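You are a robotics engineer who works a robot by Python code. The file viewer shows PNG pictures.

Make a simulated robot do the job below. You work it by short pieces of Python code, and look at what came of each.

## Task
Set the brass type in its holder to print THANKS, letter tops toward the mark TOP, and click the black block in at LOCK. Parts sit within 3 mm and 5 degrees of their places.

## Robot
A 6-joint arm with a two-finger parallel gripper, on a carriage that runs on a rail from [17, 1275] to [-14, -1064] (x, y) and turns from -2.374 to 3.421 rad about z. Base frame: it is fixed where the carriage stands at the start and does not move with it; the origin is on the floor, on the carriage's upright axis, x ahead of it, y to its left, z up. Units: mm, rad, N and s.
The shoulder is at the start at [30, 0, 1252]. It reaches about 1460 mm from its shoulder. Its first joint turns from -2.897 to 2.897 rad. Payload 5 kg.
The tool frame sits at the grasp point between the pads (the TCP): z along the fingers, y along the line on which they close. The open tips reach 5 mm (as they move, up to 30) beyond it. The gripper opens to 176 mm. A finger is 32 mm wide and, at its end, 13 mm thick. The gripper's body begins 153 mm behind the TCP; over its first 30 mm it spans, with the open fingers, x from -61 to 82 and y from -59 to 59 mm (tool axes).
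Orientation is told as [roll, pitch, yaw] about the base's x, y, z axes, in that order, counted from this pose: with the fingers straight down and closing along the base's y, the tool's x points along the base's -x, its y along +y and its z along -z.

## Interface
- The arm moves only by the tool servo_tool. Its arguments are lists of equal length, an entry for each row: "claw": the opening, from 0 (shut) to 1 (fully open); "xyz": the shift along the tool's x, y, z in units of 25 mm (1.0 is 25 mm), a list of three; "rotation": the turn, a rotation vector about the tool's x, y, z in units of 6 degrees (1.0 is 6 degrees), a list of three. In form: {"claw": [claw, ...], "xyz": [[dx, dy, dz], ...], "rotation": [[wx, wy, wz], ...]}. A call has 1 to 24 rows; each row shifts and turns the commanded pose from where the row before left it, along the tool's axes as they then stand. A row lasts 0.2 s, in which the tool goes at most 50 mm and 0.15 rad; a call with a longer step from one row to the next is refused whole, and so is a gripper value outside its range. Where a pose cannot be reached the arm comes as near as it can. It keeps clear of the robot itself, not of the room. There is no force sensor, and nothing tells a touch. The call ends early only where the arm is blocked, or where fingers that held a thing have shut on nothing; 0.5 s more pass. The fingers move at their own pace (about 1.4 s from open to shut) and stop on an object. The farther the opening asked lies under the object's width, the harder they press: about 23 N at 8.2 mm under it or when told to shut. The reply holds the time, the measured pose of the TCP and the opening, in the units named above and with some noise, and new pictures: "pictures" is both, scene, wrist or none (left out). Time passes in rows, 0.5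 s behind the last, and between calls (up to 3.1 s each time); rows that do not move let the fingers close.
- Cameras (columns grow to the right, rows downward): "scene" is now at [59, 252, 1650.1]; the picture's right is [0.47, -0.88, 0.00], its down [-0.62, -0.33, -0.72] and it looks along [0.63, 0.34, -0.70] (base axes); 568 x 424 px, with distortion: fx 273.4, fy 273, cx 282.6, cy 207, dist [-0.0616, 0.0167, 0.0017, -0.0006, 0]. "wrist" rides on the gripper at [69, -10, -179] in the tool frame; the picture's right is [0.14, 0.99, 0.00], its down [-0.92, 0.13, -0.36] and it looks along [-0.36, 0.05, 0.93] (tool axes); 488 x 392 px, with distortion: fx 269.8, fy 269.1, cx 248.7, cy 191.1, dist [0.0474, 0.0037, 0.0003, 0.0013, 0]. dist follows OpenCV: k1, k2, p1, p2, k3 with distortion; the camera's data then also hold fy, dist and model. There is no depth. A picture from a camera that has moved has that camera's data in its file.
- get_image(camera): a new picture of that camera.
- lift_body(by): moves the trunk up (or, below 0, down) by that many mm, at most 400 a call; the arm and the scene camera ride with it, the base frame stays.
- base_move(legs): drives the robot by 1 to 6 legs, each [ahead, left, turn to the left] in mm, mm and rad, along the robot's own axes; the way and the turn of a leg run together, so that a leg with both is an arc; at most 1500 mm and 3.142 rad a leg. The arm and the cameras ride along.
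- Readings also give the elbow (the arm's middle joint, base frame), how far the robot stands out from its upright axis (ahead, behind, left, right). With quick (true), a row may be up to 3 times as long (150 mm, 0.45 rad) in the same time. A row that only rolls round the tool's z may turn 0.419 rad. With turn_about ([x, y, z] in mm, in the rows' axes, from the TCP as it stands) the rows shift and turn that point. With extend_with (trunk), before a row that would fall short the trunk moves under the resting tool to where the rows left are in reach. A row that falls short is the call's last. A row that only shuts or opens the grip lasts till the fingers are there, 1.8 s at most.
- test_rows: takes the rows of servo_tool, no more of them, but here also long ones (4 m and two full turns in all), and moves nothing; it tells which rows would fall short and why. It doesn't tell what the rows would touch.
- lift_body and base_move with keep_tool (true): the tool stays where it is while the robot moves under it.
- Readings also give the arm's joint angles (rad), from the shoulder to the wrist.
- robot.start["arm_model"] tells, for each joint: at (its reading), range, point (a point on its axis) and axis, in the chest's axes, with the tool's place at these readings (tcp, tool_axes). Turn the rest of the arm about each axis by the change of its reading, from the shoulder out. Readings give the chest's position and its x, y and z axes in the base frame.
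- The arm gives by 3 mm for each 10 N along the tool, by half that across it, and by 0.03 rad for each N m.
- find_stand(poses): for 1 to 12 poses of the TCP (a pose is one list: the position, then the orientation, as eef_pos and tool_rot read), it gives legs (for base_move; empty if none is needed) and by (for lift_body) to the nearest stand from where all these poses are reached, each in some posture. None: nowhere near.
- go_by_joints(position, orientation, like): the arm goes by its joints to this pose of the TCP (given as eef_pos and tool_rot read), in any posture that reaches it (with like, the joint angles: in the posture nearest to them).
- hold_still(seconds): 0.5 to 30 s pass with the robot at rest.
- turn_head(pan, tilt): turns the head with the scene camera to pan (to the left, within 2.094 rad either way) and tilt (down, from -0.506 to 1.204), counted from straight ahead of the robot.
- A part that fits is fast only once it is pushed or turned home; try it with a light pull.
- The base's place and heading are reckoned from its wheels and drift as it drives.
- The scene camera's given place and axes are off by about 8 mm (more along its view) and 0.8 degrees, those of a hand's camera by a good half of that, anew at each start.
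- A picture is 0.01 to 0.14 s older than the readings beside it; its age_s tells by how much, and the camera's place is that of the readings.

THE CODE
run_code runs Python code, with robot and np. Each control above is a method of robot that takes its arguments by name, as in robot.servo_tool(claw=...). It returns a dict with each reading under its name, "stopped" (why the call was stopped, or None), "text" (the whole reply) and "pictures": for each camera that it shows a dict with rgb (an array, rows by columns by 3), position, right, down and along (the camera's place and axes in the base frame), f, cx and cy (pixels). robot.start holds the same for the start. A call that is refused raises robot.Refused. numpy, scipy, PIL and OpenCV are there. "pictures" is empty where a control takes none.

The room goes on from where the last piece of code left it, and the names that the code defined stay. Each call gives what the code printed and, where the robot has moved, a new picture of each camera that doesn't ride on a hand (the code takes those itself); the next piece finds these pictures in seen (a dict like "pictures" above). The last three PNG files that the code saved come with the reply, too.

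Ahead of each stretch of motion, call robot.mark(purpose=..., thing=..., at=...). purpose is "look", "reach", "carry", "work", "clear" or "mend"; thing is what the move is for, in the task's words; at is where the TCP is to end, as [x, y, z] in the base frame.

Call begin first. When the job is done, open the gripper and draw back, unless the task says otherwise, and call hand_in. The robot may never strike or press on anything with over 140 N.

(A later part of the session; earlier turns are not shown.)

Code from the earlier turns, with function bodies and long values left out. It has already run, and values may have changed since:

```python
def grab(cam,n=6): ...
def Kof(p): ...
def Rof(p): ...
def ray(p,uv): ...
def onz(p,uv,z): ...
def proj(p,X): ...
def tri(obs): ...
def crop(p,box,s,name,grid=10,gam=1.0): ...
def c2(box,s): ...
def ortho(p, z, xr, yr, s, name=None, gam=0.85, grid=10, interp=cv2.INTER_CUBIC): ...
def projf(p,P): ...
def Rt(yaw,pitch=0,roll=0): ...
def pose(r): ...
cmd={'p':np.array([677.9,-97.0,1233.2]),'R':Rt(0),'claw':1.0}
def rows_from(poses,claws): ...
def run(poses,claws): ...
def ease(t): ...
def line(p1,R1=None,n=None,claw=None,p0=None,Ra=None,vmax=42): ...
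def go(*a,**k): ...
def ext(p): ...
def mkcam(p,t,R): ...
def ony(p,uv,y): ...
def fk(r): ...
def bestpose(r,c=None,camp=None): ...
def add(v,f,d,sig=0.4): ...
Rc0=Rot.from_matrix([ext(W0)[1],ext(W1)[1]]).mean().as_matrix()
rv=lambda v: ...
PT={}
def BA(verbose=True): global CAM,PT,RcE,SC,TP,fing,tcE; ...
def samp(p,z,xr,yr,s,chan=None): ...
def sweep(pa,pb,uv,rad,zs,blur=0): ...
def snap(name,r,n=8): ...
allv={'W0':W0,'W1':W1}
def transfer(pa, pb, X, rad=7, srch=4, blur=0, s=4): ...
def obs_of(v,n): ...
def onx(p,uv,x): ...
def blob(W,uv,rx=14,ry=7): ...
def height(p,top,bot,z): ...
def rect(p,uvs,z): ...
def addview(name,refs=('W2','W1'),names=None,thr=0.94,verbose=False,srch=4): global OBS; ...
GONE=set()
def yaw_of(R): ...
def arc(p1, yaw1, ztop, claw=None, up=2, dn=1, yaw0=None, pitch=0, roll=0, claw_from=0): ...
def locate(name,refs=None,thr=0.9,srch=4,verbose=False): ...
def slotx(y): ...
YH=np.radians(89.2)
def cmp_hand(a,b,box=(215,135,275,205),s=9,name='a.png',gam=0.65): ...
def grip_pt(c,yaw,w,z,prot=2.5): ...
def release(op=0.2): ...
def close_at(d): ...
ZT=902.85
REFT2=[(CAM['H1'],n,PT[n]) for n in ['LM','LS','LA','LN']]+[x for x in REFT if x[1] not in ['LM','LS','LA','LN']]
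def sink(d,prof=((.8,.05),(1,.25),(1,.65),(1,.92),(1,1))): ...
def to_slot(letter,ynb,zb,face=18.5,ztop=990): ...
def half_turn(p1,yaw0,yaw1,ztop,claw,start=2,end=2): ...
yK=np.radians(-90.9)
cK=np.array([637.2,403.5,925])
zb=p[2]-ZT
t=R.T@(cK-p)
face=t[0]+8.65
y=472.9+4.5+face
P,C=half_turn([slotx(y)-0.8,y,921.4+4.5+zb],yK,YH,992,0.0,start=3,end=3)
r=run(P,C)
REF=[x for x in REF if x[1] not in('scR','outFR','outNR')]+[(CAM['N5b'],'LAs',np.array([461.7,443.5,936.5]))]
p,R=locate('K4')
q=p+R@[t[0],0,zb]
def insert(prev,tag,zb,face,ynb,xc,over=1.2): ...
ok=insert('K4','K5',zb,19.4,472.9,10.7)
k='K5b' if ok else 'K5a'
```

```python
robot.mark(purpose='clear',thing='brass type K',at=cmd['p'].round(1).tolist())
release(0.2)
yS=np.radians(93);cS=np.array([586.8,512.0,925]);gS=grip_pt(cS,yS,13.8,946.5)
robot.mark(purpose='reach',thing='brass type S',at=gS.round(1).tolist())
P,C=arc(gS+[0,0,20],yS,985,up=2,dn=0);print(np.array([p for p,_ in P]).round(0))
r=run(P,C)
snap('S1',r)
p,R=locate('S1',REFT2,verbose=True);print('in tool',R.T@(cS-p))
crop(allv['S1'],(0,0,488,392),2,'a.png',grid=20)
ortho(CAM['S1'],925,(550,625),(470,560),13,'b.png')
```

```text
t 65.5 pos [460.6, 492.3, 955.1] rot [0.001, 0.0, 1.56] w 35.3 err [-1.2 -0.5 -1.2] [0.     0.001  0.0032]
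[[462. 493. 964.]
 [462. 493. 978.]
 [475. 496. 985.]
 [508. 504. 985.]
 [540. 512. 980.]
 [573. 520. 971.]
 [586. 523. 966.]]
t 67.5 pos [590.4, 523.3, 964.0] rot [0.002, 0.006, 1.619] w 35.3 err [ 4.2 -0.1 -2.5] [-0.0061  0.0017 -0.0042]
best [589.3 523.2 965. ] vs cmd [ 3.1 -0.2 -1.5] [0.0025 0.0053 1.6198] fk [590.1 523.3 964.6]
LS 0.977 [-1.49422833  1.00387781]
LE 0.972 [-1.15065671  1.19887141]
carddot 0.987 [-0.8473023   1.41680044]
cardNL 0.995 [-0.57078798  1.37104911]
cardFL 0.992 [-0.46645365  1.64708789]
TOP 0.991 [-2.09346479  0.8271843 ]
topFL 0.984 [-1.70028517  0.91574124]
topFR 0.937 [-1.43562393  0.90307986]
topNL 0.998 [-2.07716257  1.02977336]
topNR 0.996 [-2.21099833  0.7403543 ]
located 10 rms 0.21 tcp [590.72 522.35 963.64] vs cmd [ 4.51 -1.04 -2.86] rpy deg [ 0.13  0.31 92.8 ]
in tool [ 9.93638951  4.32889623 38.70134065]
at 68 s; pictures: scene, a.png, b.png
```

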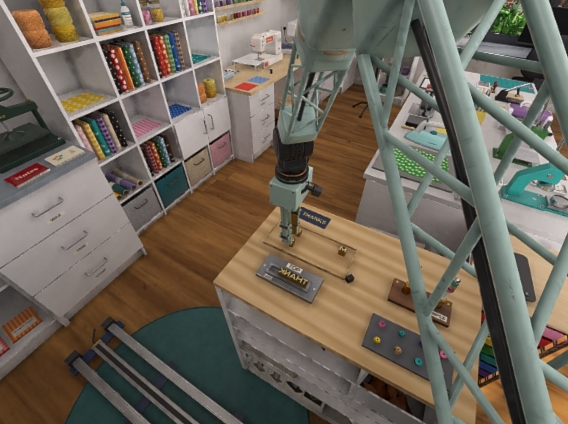

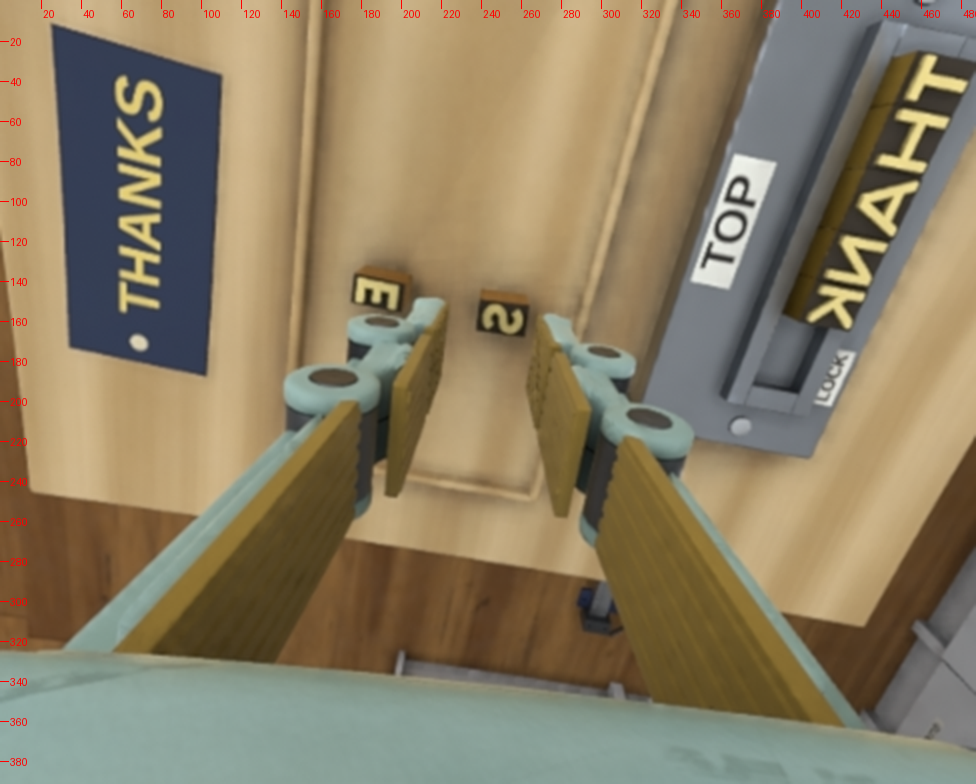

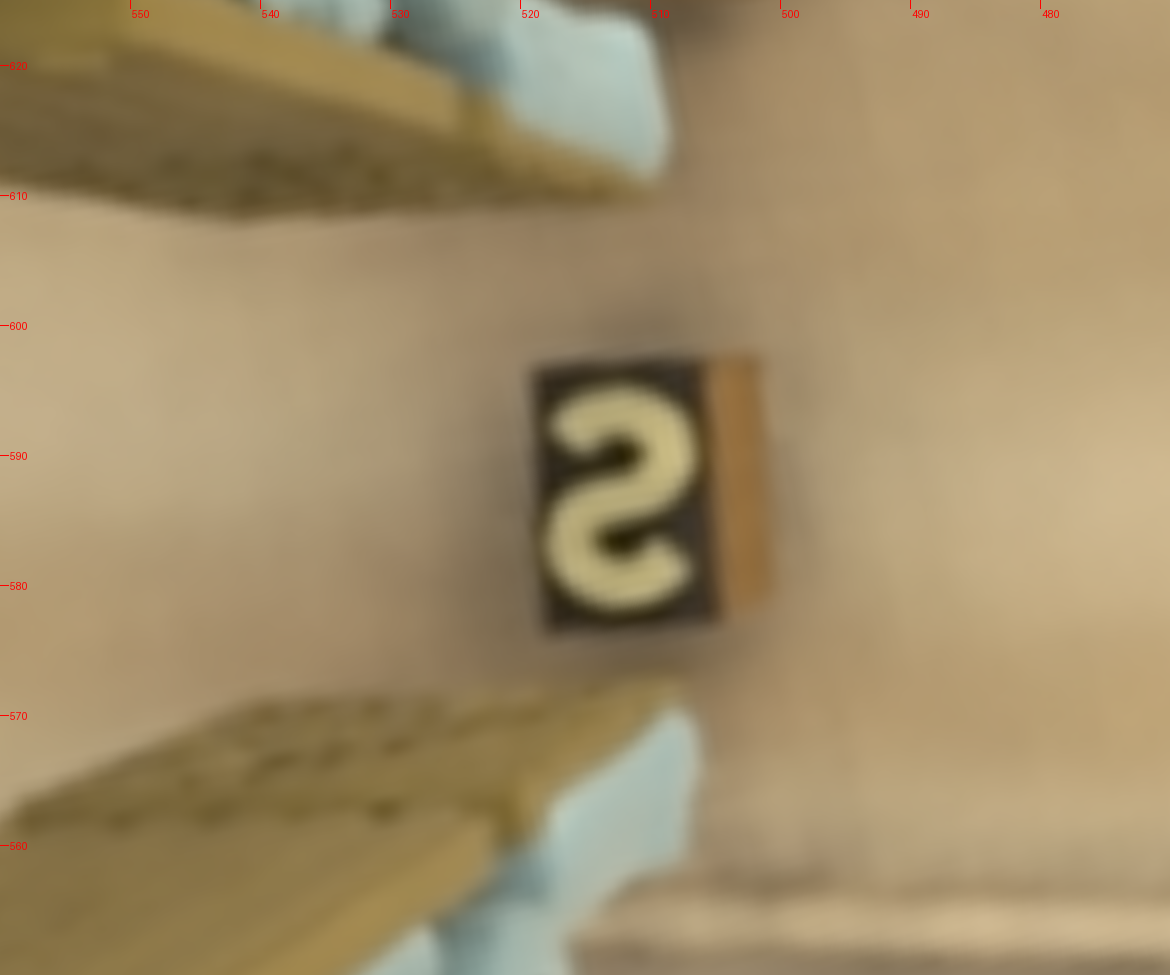

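```python
def resnap(name):
    W=grab('wrist',8);W['cmd']=dict(cmd);R=Rof(W)@Rc0.T;W['pose']=(W['position']-R@np.array([69.2,-9.6,-179.2]),R)
    W['scene']=grab('scene',4);allv[name]=W;print('camera says',W['pose'][0].round(1));return W
resnap('S1r');p,R=locate('S1r',REFT2,srch=6);print('in tool',R.T@(cS-p))
```

```text
camera says [589.9 522.4 965.3]
located 10 rms 0.22 tcp [590.88 522.34 963.78] vs cmd [ 4.67 -1.05 -2.72] rpy deg [ 0.22  0.29 92.8 ]
in tool [ 9.93132365  4.43154067 38.85098524]
at 68 s; pictures: none, as the robot has not moved
```

```python
cS=np.array([587.0,511.9,925])
r=sink([-2.3,0.9,944.4-963.7])
snap('S2',r);p,R=locate('S2',REFT2);t=R.T@(cS-p);print('in tool',t)
ortho(CAM['S2'],925,(550,625),(470,560),13,'b.png')
```

```text
t 69.0 pos [584.3, 523.5, 945.6] rot [0.0, 0.006, 1.619] w 35.3 err [ 0.4 -0.8 -1.6] [-0.006  -0.0003 -0.0042]
best [584.2 523.9 945.7] vs cmd [ 0.3 -0.3 -1.5] [2.000e-04 6.100e-03 1.619e+00] fk [584.2 523.8 944.9]
located 10 rms 0.18 tcp [584.47 523.93 944.83] vs cmd [ 0.57 -0.36 -2.37] rpy deg [-1.000e-02  3.500e-01  9.277e+01]
in tool [12.01500906 -1.93891323 19.90175919]
at 69 s; pictures: scene, b.png
```

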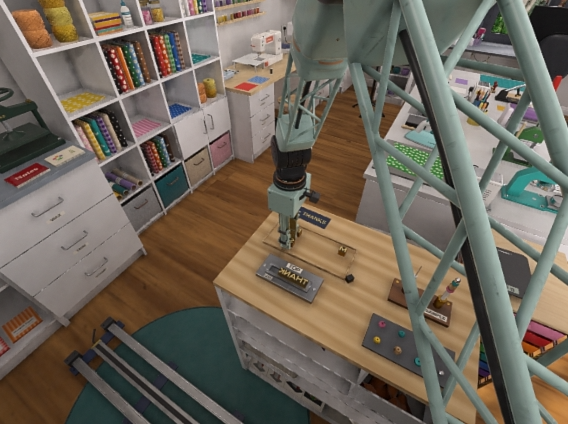

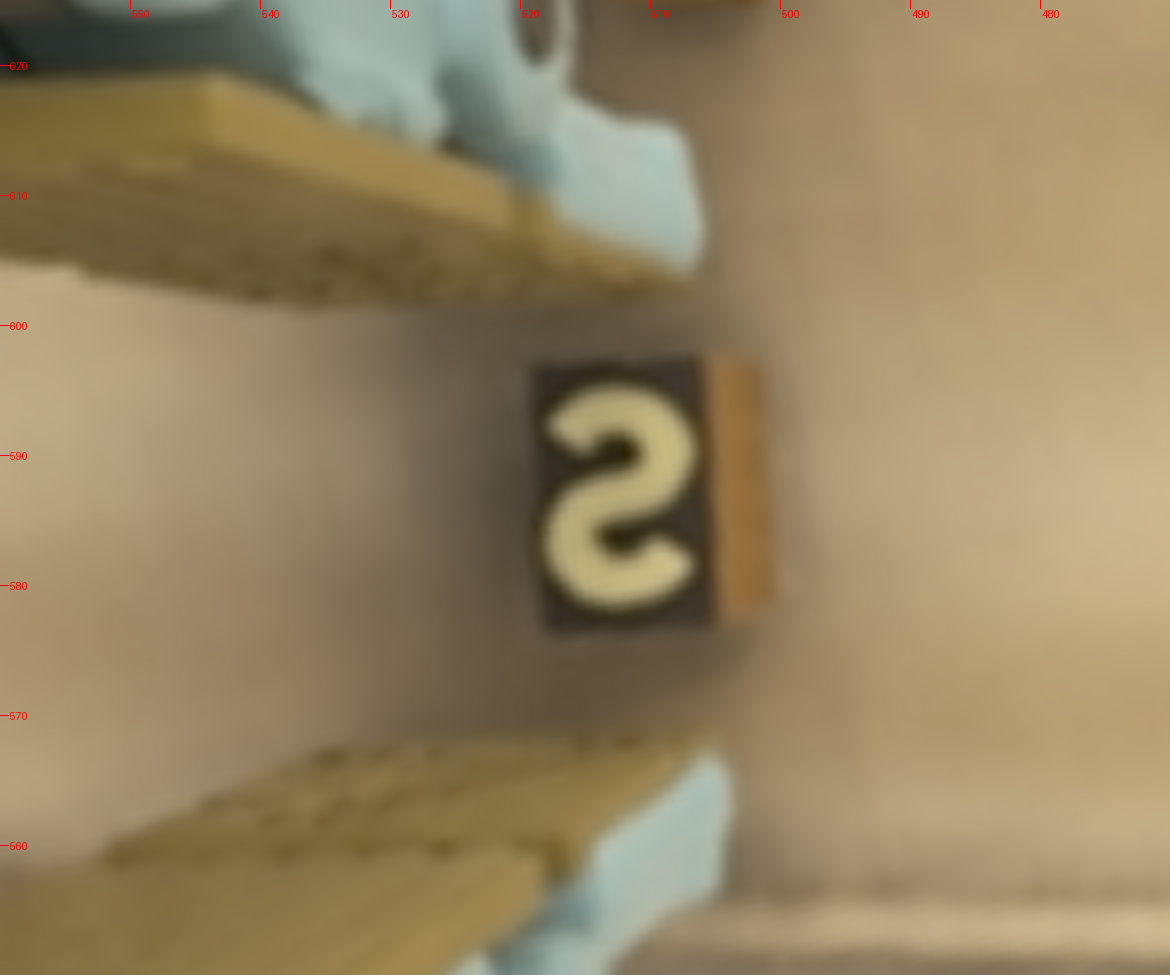

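```python
def arc(p1,yaw1,ztop,claw=None,up=2,dn=1,yaw0=None,claw_from=0,mmin=8):
    p0=cmd['p'];p1=np.array(p1,float);y0=yaw_of(cmd['R']) if yaw0 is None else yaw0
    d=np.linalg.norm(p1[:2]-p0[:2]);m=int(max(mmin,np.ceil(1.5*d/36),np.ceil(1.33*abs(yaw1-y0)/0.147)))
    def trap(t,a=0.24):
        t=np.clip(t,0,1);v=1/(1-a)
        return np.where(t<a,v*t*t/(2*a),np.where(t>1-a,1-v*(1-t)**2/(2*a),v*(t-a/2)))
    n=up+m+dn;i=np.arange(1,n+1);sy=trap((i-up)/m);s=ease(np.clip((i-up)/m,0,1))
    nu=min(up+2,n//2);nd=min(dn+3,n-nu)
    z=p0[2]+(ztop-p0[2])*ease(np.clip(i/nu,0,1))+(p1[2]-ztop)*ease(np.clip((i-(n-nd))/nd,0,1))
    P=[(np.r_[p0[:2]+(p1[:2]-p0[:2])*s[k],z[k]],Rt(y0+(yaw1-y0)*sy[k])) for k in range(n)]
    C=[cmd['claw'] if (claw is None or k<claw_from) else claw for k in range(n)]
    return P,C
GONE.add('LS')
r=close_at([1.7,-0.4,0]);snap('S3',r)
p,R=locate('S3',REFT2);zb=p[2]-ZT;t=R.T@(cS-p);print('zb',zb,t)
assert 17<r['width']<24
r=to_slot('brass type S',489.7,zb,face=t[0]+7.0+0.8)
snap('S4',r);p,R=locate('S4');q=p+R@[t[0],0,zb];print(q,q[0]-slotx(q[1]))
cmp_hand('S3','S4')
crop(allv['S4'],(0,0,488,392),2,'b.png',grid=20)
ortho(CAM['S4'],p[2]-zb+22.1,(430,495),(450,540),14,'c.png',gam=0.7)
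```

```text
t 69.6 pos [587.1, 523.2, 946.6] rot [0.002, -0.002, 1.618] w 21.2 err [ 1.5 -0.7 -0.6] [ 0.0019  0.0021 -0.0052]
best [586.5 523.1 945.9] vs cmd [ 0.9 -0.8 -1.3] [ 0.0034 -0.002   1.6177] fk [586.2 522.7 945. ]
located 9 rms 0.18 tcp [587.1  522.93 944.7 ] vs cmd [ 1.5  -0.95 -2.5 ] rpy deg [ 0.18 -0.12 92.73]
zb 41.85028423068468 [11.05814501  0.56312602 19.67854064]
12
t 72.4 pos [461.1, 510.5, 966.3] rot [0.001, 0.0, 1.561] w 21.2 err [-0.9 -2.1 -1.5] [0.     0.001  0.0042]
best [461.8 511.1 966.1] vs cmd [-0.1 -1.5 -1.6] [ 2.5000e-03 -2.0000e-04  1.5608e+00] fk [462.  510.6 965.4]
located 8 rms 0.19 tcp [462.27 511.36 965.41] vs cmd [ 0.3  -1.2  -2.34] rpy deg [ 1.400e-01 -2.000e-02  8.941e+01]
[462.05399355 500.31353988 923.55931339] -0.5367960080501462
at 72 s; pictures: scene, a.png, b.png, c.png
```

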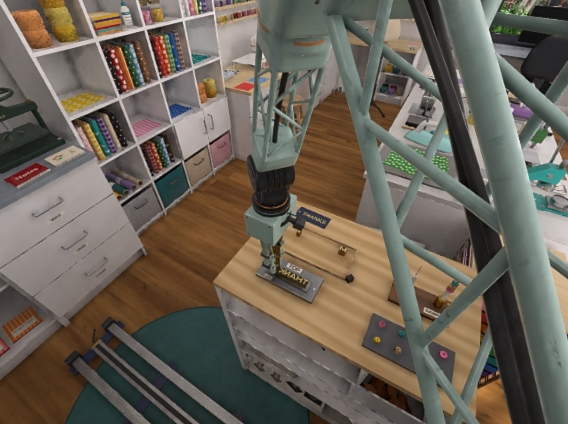

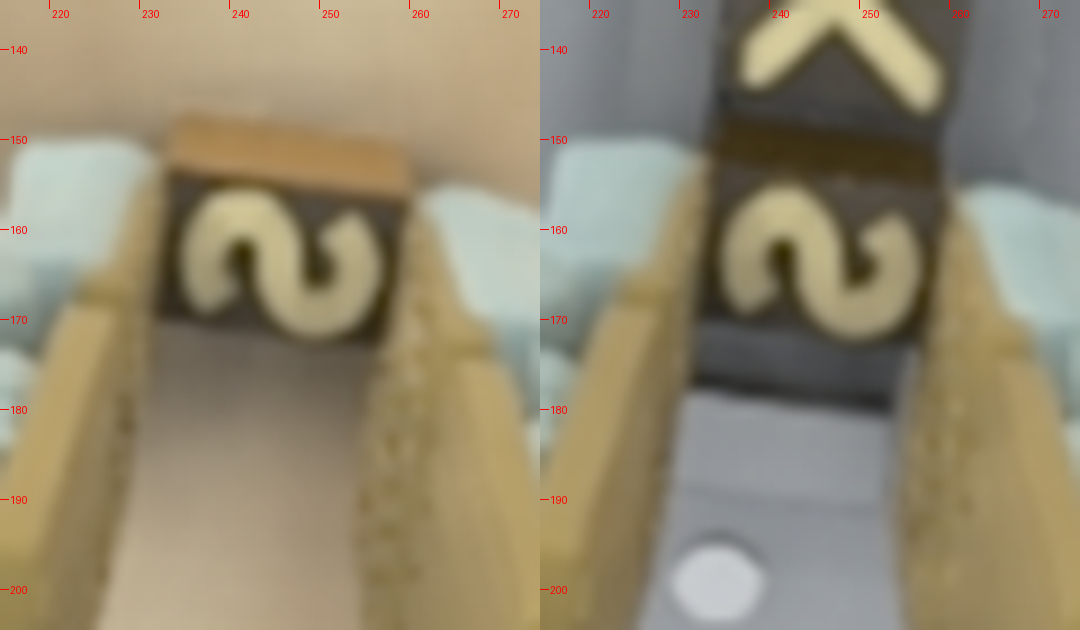

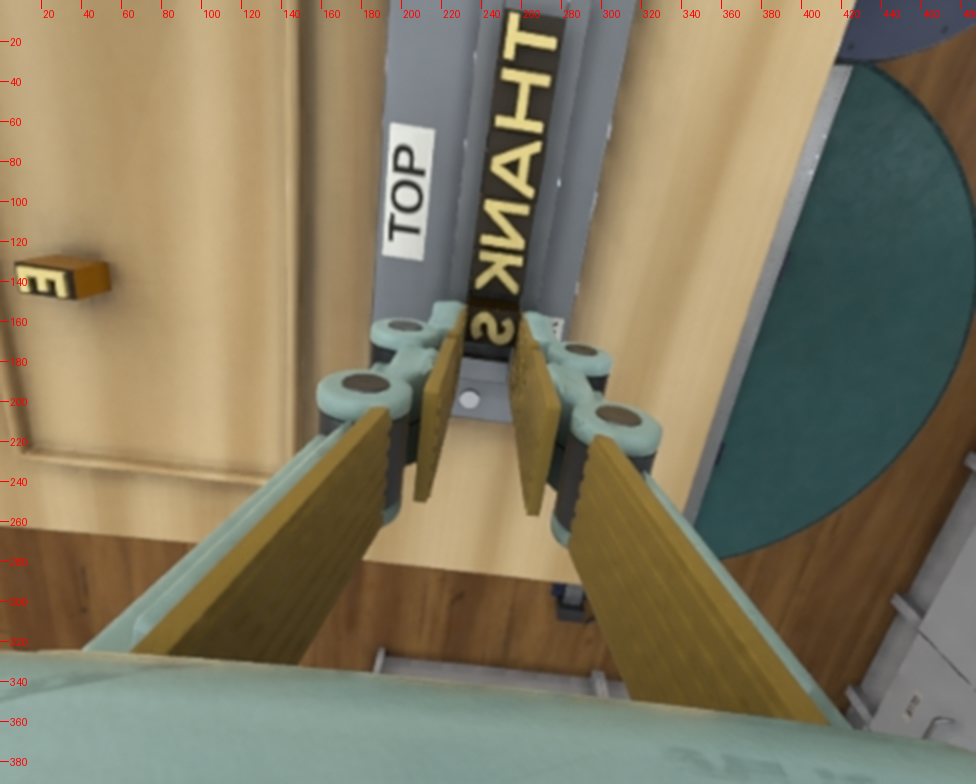

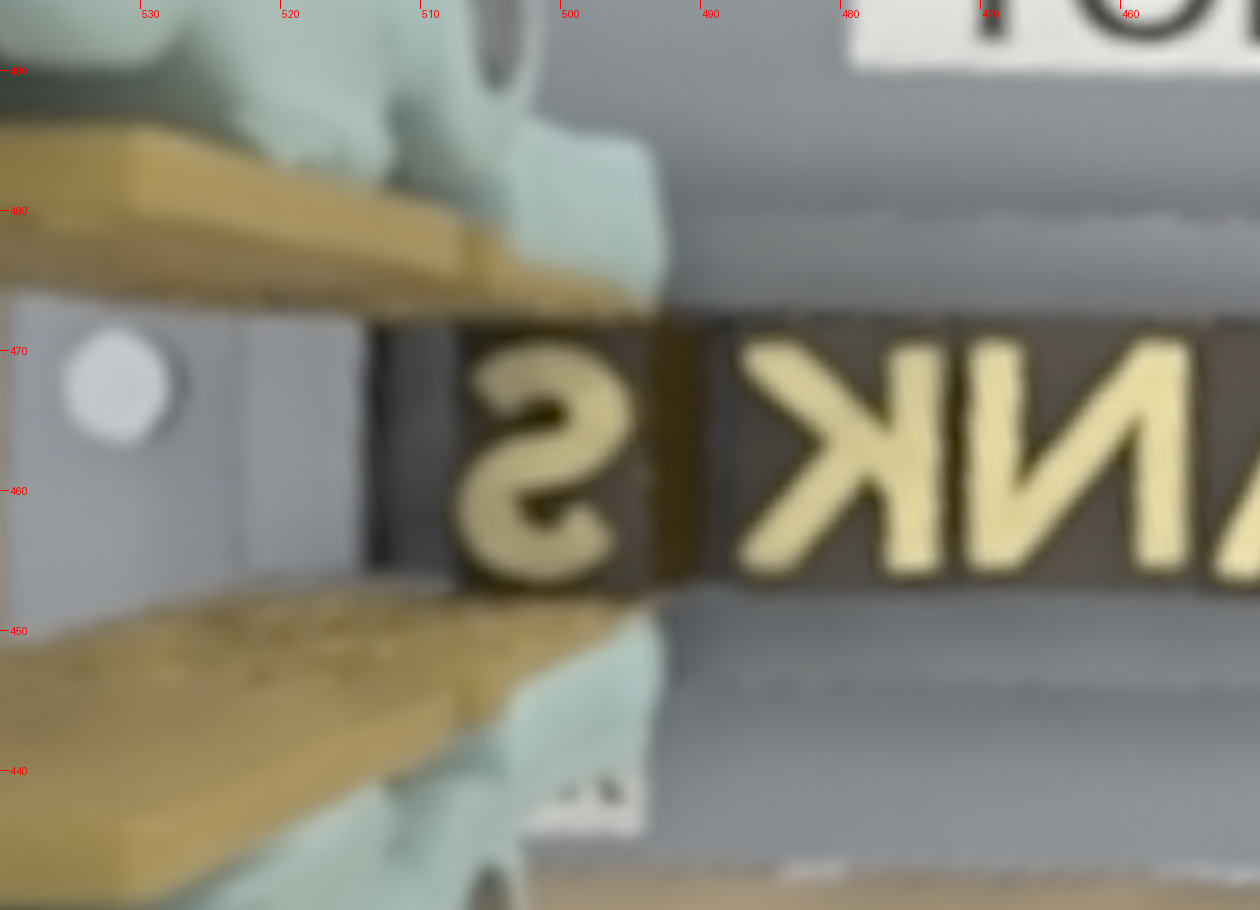

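```python
ok=insert('S4','S5',zb,17.9,489.6,10.9)
k='S5b' if ok else 'S5a'
cmp_hand('S4',k)
ortho(CAM[k],935.1,(435,490),(385,530),10,'c.png',gam=0.7)
crop(allv[k],(0,0,488,392),2,'b.png',grid=20)
```

```text
t 73.5 pos [462.2, 510.0, 959.4] rot [0.003, 0.0, 1.561] w 21.2 err [-0.3 -0.7  0.2] [0.     0.003  0.0042]
best [462.4 510.6 958.8] vs cmd [-0.1 -0.1 -0.4] [ 2.8000e-03 -9.0000e-04  1.5613e+00] fk [462.3 510.7 958.2]
located 8 rms 0.23 tcp [462.86 510.46 957.33] vs cmd [ 0.38 -0.23 -1.86] rpy deg [ 1.500e-01 -5.000e-02  8.943e+01]
bottom [462.64 499.6  915.47] dx 0.06 gap 2.99
t 74.4 pos [462.3, 507.3, 956.3] rot [0.0, 0.002, 1.559] w 21.2 err [-0.1  0.8 -0.9] [-0.002   0.      0.0022]
best [462.4 507.  956.3] vs cmd [-0.   0.5 -0.9] [7.0000e-04 2.1000e-03 1.5591e+00] fk [462.4 507.1 955.7]
located 8 rms 0.17 tcp [462.96 507.13 955.31] vs cmd [ 0.52  0.64 -1.92] rpy deg [1.00e-02 1.20e-01 8.93e+01]
bottom [462.82 496.14 913.48] dx 0.29 gap -0.44
at 74 s; pictures: scene, a.png, c.png, b.png
```

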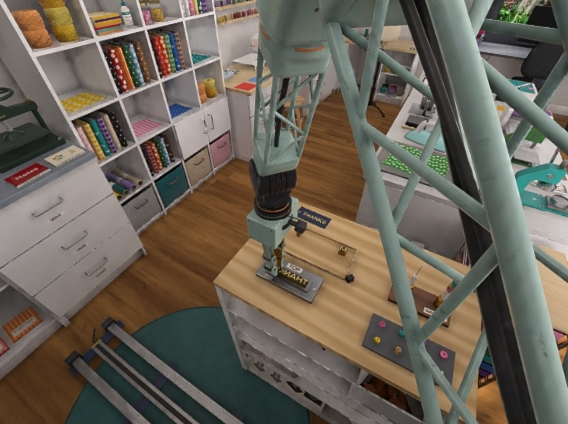

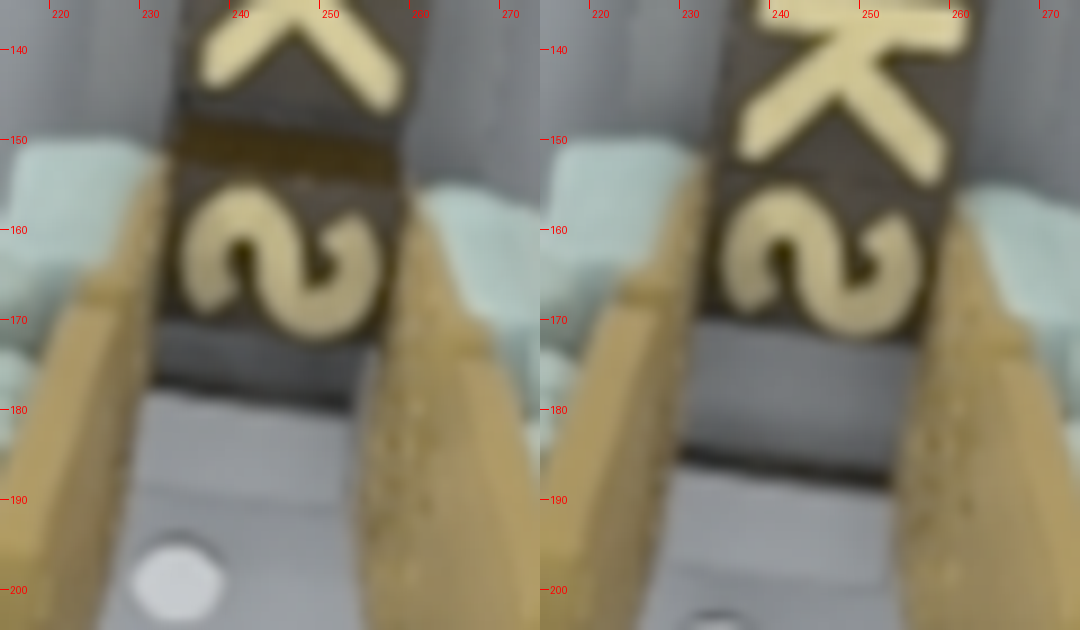

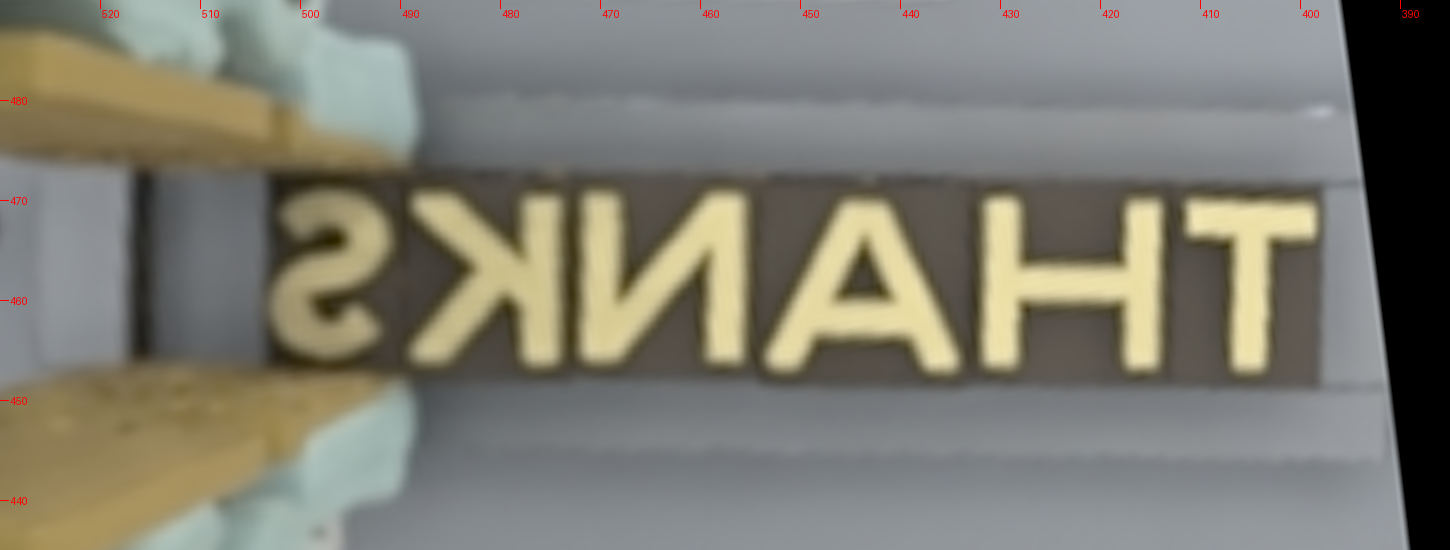

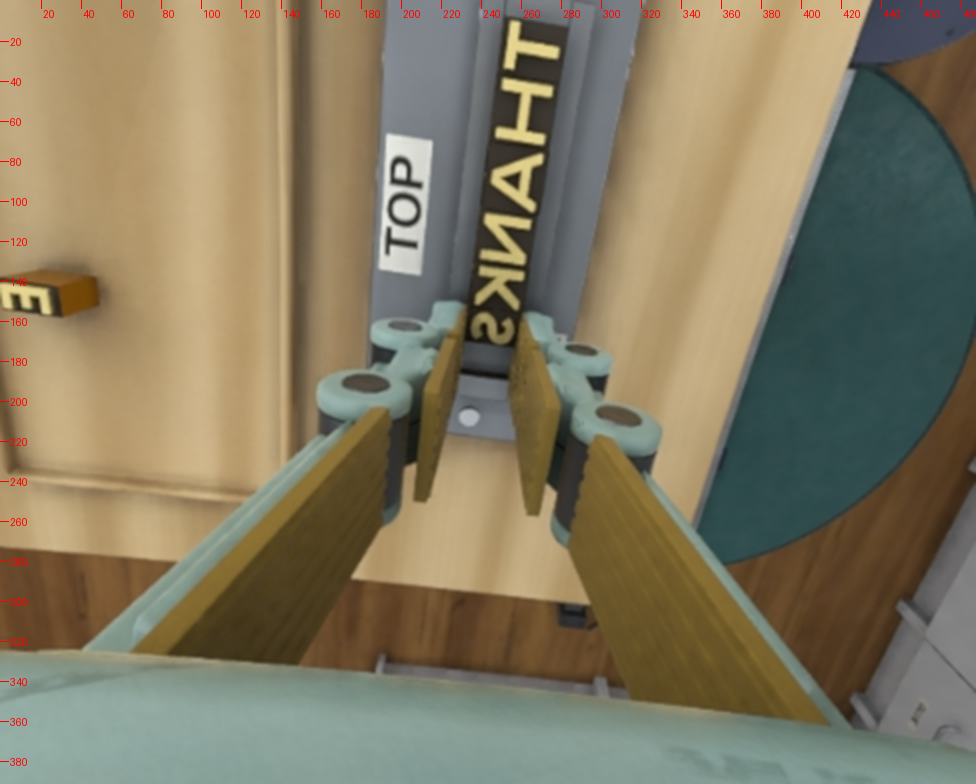

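```python
a=c2((0,65),16);h=c2((0,0),12);w5=c2((110,0),12)
print('rim',tri([(CAM['H2'],a(1035,505)),(CAM['H1'],h(737,97)),(CAM['W5'],w5(470,338))]))
robot.mark(purpose='clear',thing='brass type S',at=cmd['p'].round(1).tolist())
release(0.2)
yB=np.radians(53.5);cB=np.array([553.0,295.3,918.5]);gB=grip_pt(cB,yB,15.8,943)
robot.mark(purpose='reach',thing='black block',at=gB.round(1).tolist())
P,C=arc(gB+[0,0,18],yB,988,up=2,dn=0);print(np.array([p for p,_ in P]).round(0))
r=run(P,C)
snap('B1',r)
REFB=REFT2+[(CAM['H2'],'Tray',onz(CAM['H2'],a(1035,505),908)),(CAM['W5'],'plFR',PT['plFR'])]
p,R=locate('B1',REFB,verbose=True);print('in tool',R.T@(cB-p))
crop(allv['B1'],(0,0,488,392),2,'a.png',grid=20)
ortho(CAM['B1'],918.5,(515,595),(255,345),13,'b.png',gam=0.6)
```

```text
rim (array([549.29863209, 313.19115565, 909.12691468]), [array([-0.2, -0.4]), array([0.1, 0.4]), array([-0. ,  0.1])])
t 74.9 pos [462.5, 504.7, 956.0] rot [0.002, -0.002, 1.557] w 35.3 err [ 0.1 -1.8 -1.2] [0.002  0.002  0.0002]
[[462. 506. 962.]
 [462. 506. 973.]
 [465. 501. 983.]
 [473. 485. 988.]
 [483. 463. 988.]
 [496. 435. 988.]
 [511. 405. 988.]
 [525. 375. 988.]
 [538. 347. 988.]
 [549. 325. 981.]
 [556. 309. 968.]
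 [559. 304. 961.]]
t 78.0 pos [558.3, 303.4, 958.9] rot [0.0, -0.001, 0.933] w 35.3 err [-0.9 -0.3 -2.1] [ 0.0008 -0.0006 -0.0008]
best [559.5 303.7 960. ] vs cmd [ 0.3  0.1 -1. ] [ 1.000e-04 -9.000e-04  9.315e-01] fk [559.8 303.9 960. ]
LM 0.964 [1.27769756 0.77849402]
TOP 0.866 [0.5556568  1.48725414]
topFL 0 None
topFR 0.872 [-0.87933034  1.9810266 ]
topNL 0.99 [0.58845262 1.64425075]
topNR 0.997 [0.53443149 1.42535892]
Tray 0.713 [0.8434884  1.18131381]
plFR 0.49 [-0.06351974 -3.8693378 ]
located 3 rms 0.06 tcp [558.82 303.33 958.95] vs cmd [-0.37 -0.33 -2.05] rpy deg [-1.000e-02 -4.000e-02  5.339e+01]
in tool [ 9.94402302 -0.11014187 40.43818251]
at 78 s; pictures: scene, a.png, b.png
```

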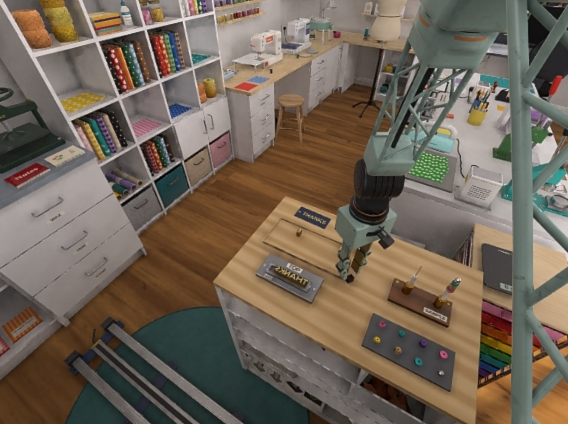

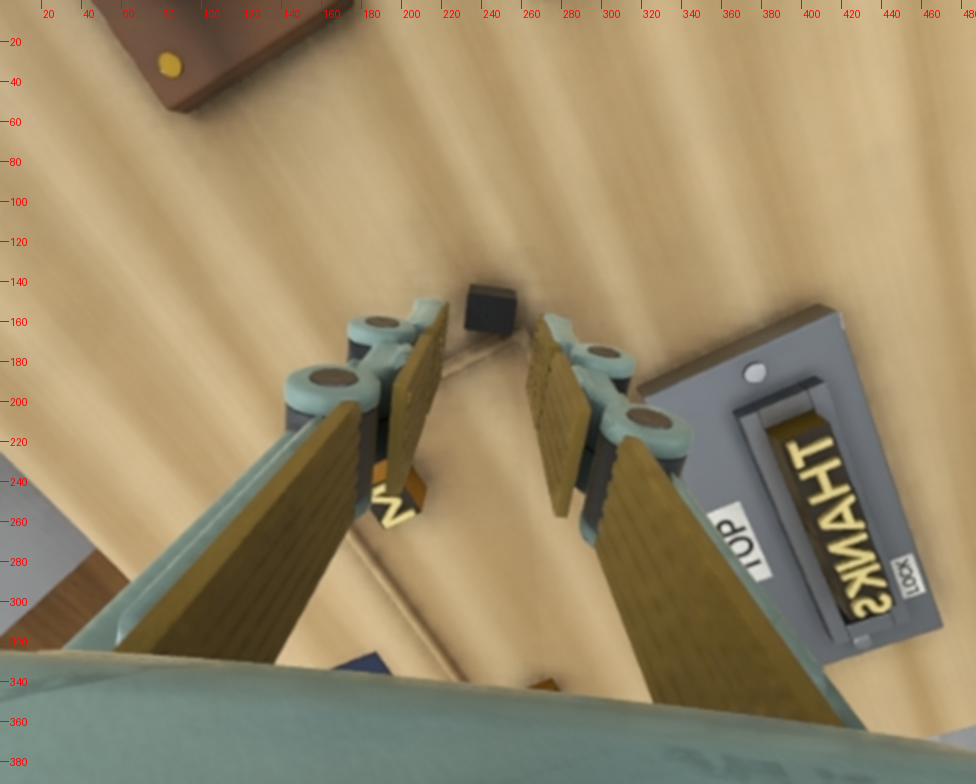

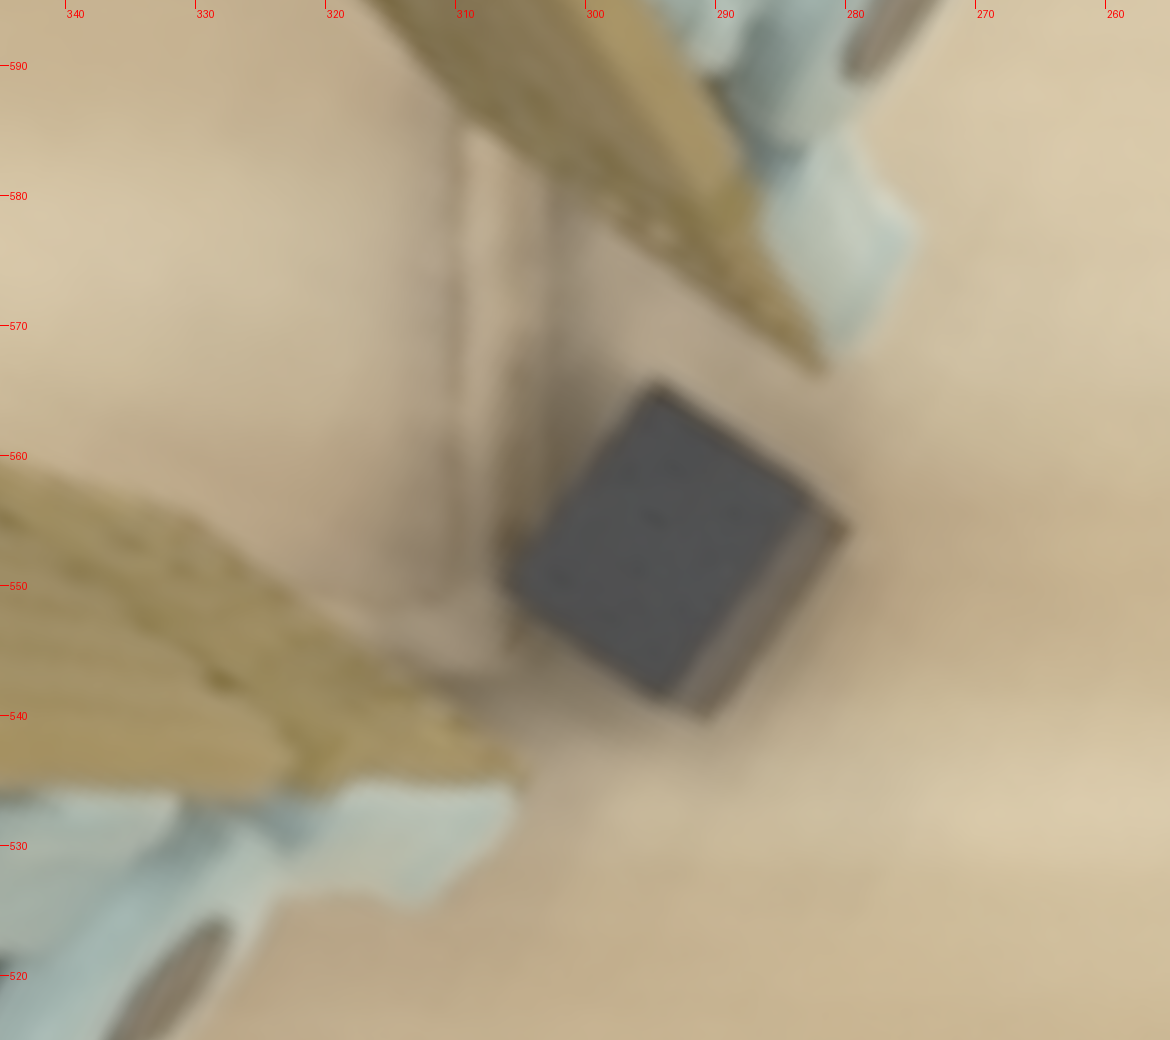

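```python
cB=np.array([553.3,294.4,918.5])
cb=CAM['B1']
REFB1=[(cb,'LM',PT['LM']),(cb,'topNR',PT['topNR']),(cb,'scR',PT['scR']),(cb,'LOCK',PT['LOCK']),(cb,'sdot',onz(cb,(84.5,32),911.5)),(cb,'LTs',np.array([461.3,405,936.5])),(cb,'LAs',np.array([461.7,443.5,936.5])),(cb,'plNR',PT['plNR'])]
r=sink([0.5,-0.4,940.7-958.95])
snap('B2',r);p,R=locate('B2',REFB1);t=R.T@(cB-p);print('in tool',t)
ortho(CAM['B2'],918.5,(515,595),(255,345),13,'b.png',gam=0.6)
```

```text
t 79.2 pos [558.7, 301.6, 941.2] rot [0.0, 0.001, 0.933] w 35.3 err [-1.  -1.7 -1.5] [-0.0008  0.0006 -0.0008]
best [559.7 302.6 942.2] vs cmd [ 0.  -0.6 -0.5] [-2.000e-04  2.000e-04  9.325e-01] fk [560.3 302.6 942.6]
located 8 rms 0.06 tcp [559.29 302.14 941.16] vs cmd [-0.39 -1.12 -1.59] rpy deg [-0.000e+00  1.000e-02  5.338e+01]
in tool [ 9.78211896  0.19613692 22.65772982]
at 79 s; pictures: scene, b.png
```

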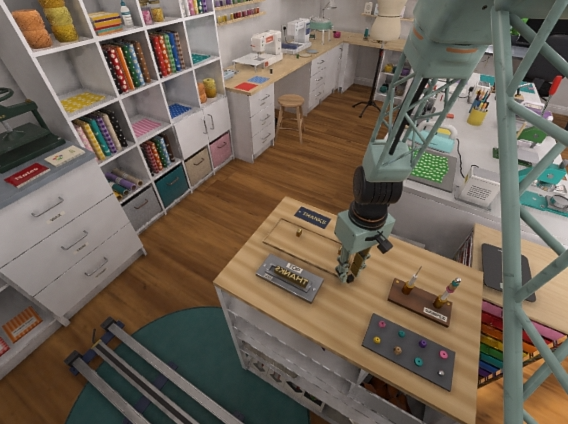

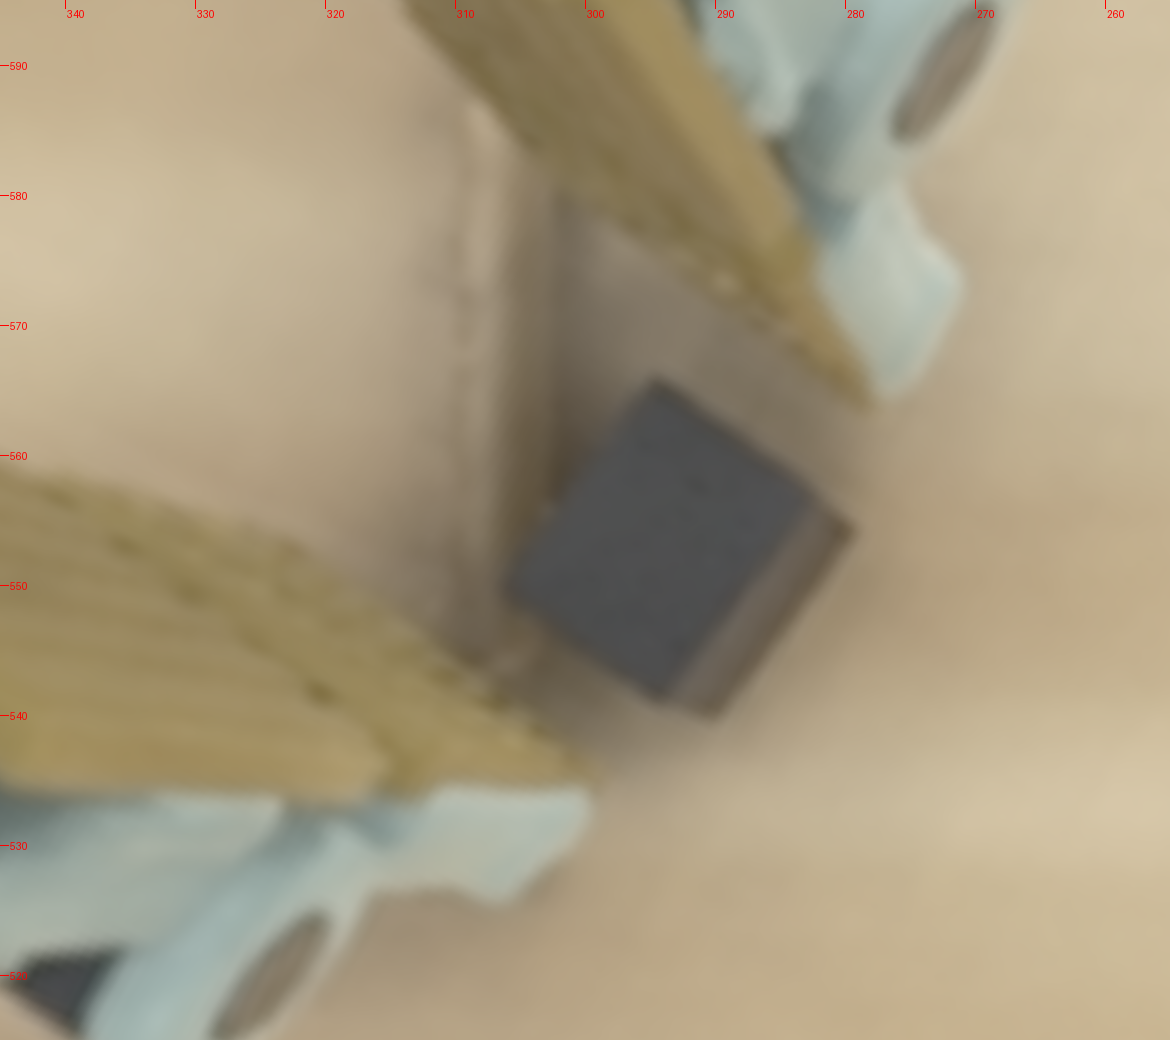

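```python
r=run([(cmd['p'],cmd['R'])],[0.0]);snap('B3',r)
p,R=locate('B3',REFB1);zb=p[2]-897.0;t=R.T@(cB-p);print('zb',zb,t)
assert 17<r['width']<24
face=t[0]+8;y=503.3+4.3+face
robot.mark(purpose='carry',thing='black block',at=[462.9,round(513+t[0],1),round(913+zb,1)])
P,C=arc([slotx(y)-0.5,y+0.5,921.4+6+zb],YH,997,up=2,dn=3);print(np.array([p for p,_ in P]).round(0)[-7:])
r=run(P,C)
REF+=[(CAM['S5b'],'LNs',np.array([462.1,463.5,936.5])),(CAM['S5b'],'LKs',np.array([462.3,481,936.5]))]+[x for x in REFT2 if x[1] in('topFL','topNL')]
snap('B4',r);p,R=locate('B4');q=p+R@[t[0],0,zb];print(q,q[0]-slotx(q[1]))
cmp_hand('B3','B4',gam=0.5)
crop(allv['B4'],(0,0,488,392),2,'b.png',grid=20)
ortho(CAM['B4'],p[2]-zb+21.5,(430,495),(465,555),14,'c.png',gam=0.55)
```

```text
t 80.0 pos [558.8, 301.6, 941.4] rot [0.002, 0.001, 0.933] w 21.2 err [-0.9 -1.7 -1.4] [ 0.0004  0.0022 -0.0008]
best [559.7 302.5 941.7] vs cmd [-0.  -0.7 -1. ] [1.20e-03 6.00e-04 9.32e-01] fk [560.  302.6 941.4]
located 7 rms 0.05 tcp [559.25 302.06 940.62] vs cmd [-0.44 -1.2  -2.13] rpy deg [5.000e-02 3.000e-02 5.339e+01]
zb 43.6232843681513 [ 9.68369256  0.19126414 22.12815305]
[[480. 485. 997.]
 [471. 506. 995.]
 [465. 521. 990.]
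 [462. 526. 984.]
 [462. 526. 978.]
 [462. 526. 973.]
 [462. 526. 971.]]
t 83.4 pos [461.7, 523.8, 970.3] rot [-0.004, -0.004, 1.559] w 21.2 err [-0.7 -2.  -0.7] [ 0.0039 -0.0041  0.0022]
best [462.2 525.2 970.6] vs cmd [-0.3 -0.6 -0.4] [-0.0035 -0.0032  1.5589] fk [462.1 525.5 970.4]
located 11 rms 0.24 tcp [462.53 524.72 969.88] vs cmd [ 0.09 -1.07 -1.14] rpy deg [-0.21 -0.2  89.3 ]
[462.57275048 515.18740323 926.22782128] -0.22627317012432968
at 83 s; pictures: scene, a.png, b.png, c.png
```

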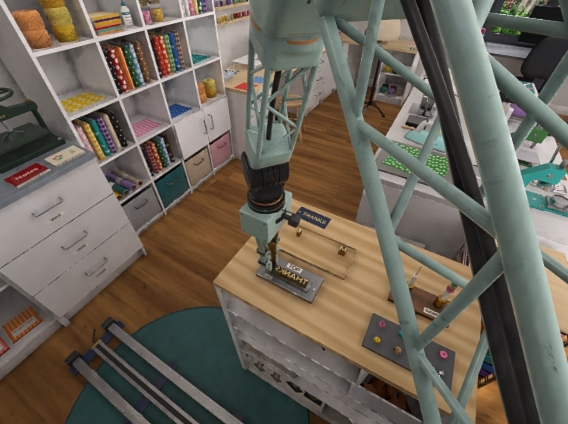

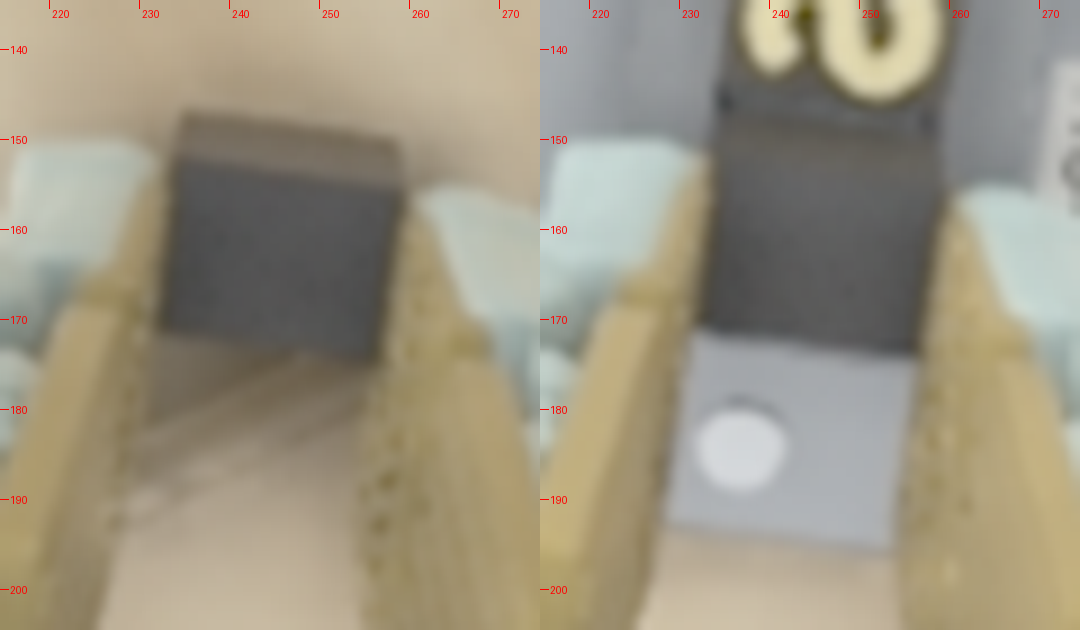

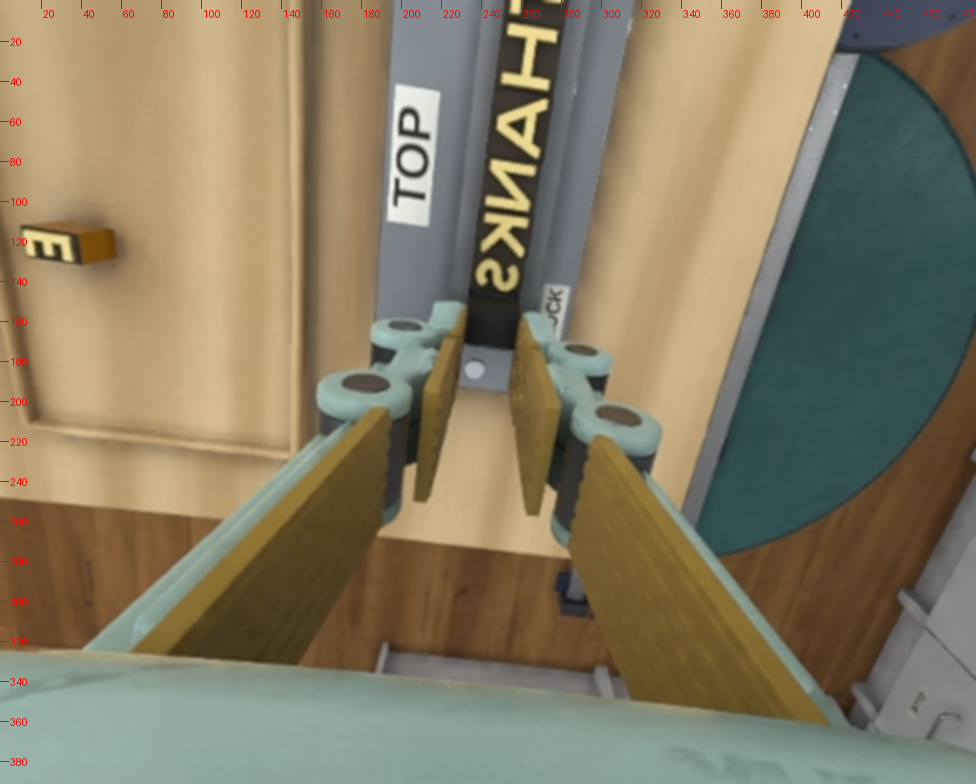

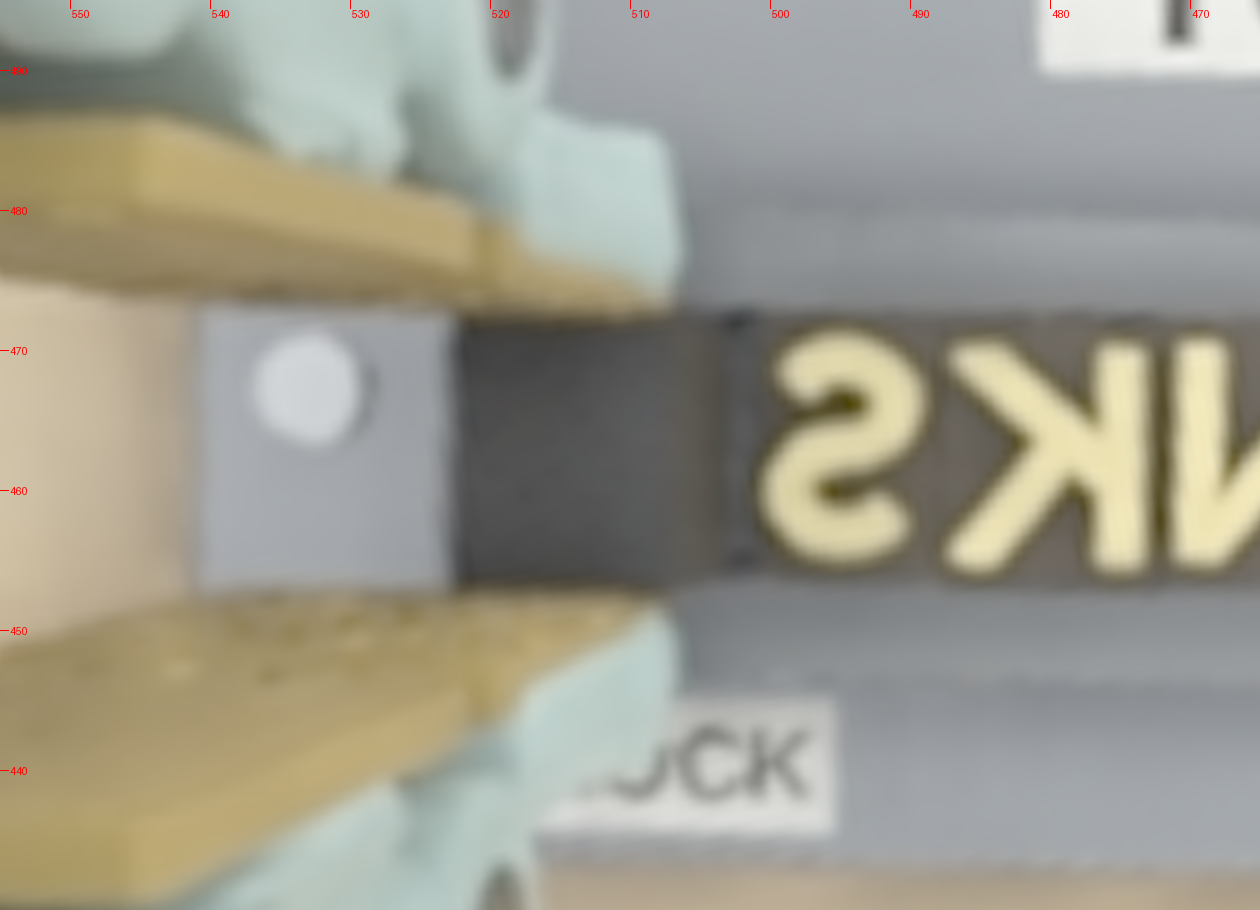

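```python
xc=9.9
def blk(name):
    p,R=locate(name);q=p+R@[xc,0,zb];print('bottom',q.round(2),'dx',round(q[0]-slotx(q[1]),2));return q
r=go(cmd['p']+[0.2,-2.0,-2.8],n=2);snap('B5',r);q=blk('B5')
k='B5'
if abs(q[0]-slotx(q[1]))<0.6 and abs(q[1]-513.1)<1.2:
    r=sink([slotx(513.1)-q[0],513.1-q[1],916.5-q[2]],prof=((1,.2),(1,.7),(1,1)));snap('B6',r);q=blk('B6');k='B6'
cmp_hand('B4',k,gam=0.5)
ortho(CAM[k],q[2]+21.5,(430,495),(465,555),14,'c.png',gam=0.55)
```

```text
t 84.2 pos [463.5, 522.6, 967.3] rot [-0.004, -0.004, 1.559] w 21.2 err [ 0.9 -1.2 -0.9] [ 0.0039 -0.0041  0.0022]
best [463.3 523.5 967. ] vs cmd [ 0.6 -0.3 -1.2] [-0.0034 -0.0031  1.5599] fk [463.4 523.8 966.4]
located 11 rms 0.21 tcp [463.96 522.7  965.99] vs cmd [ 1.32 -1.08 -2.24] rpy deg [-0.21 -0.19 89.36]
bottom [464.01 512.94 922.33] dx 1.24
at 84 s; pictures: scene, a.png, c.png
```

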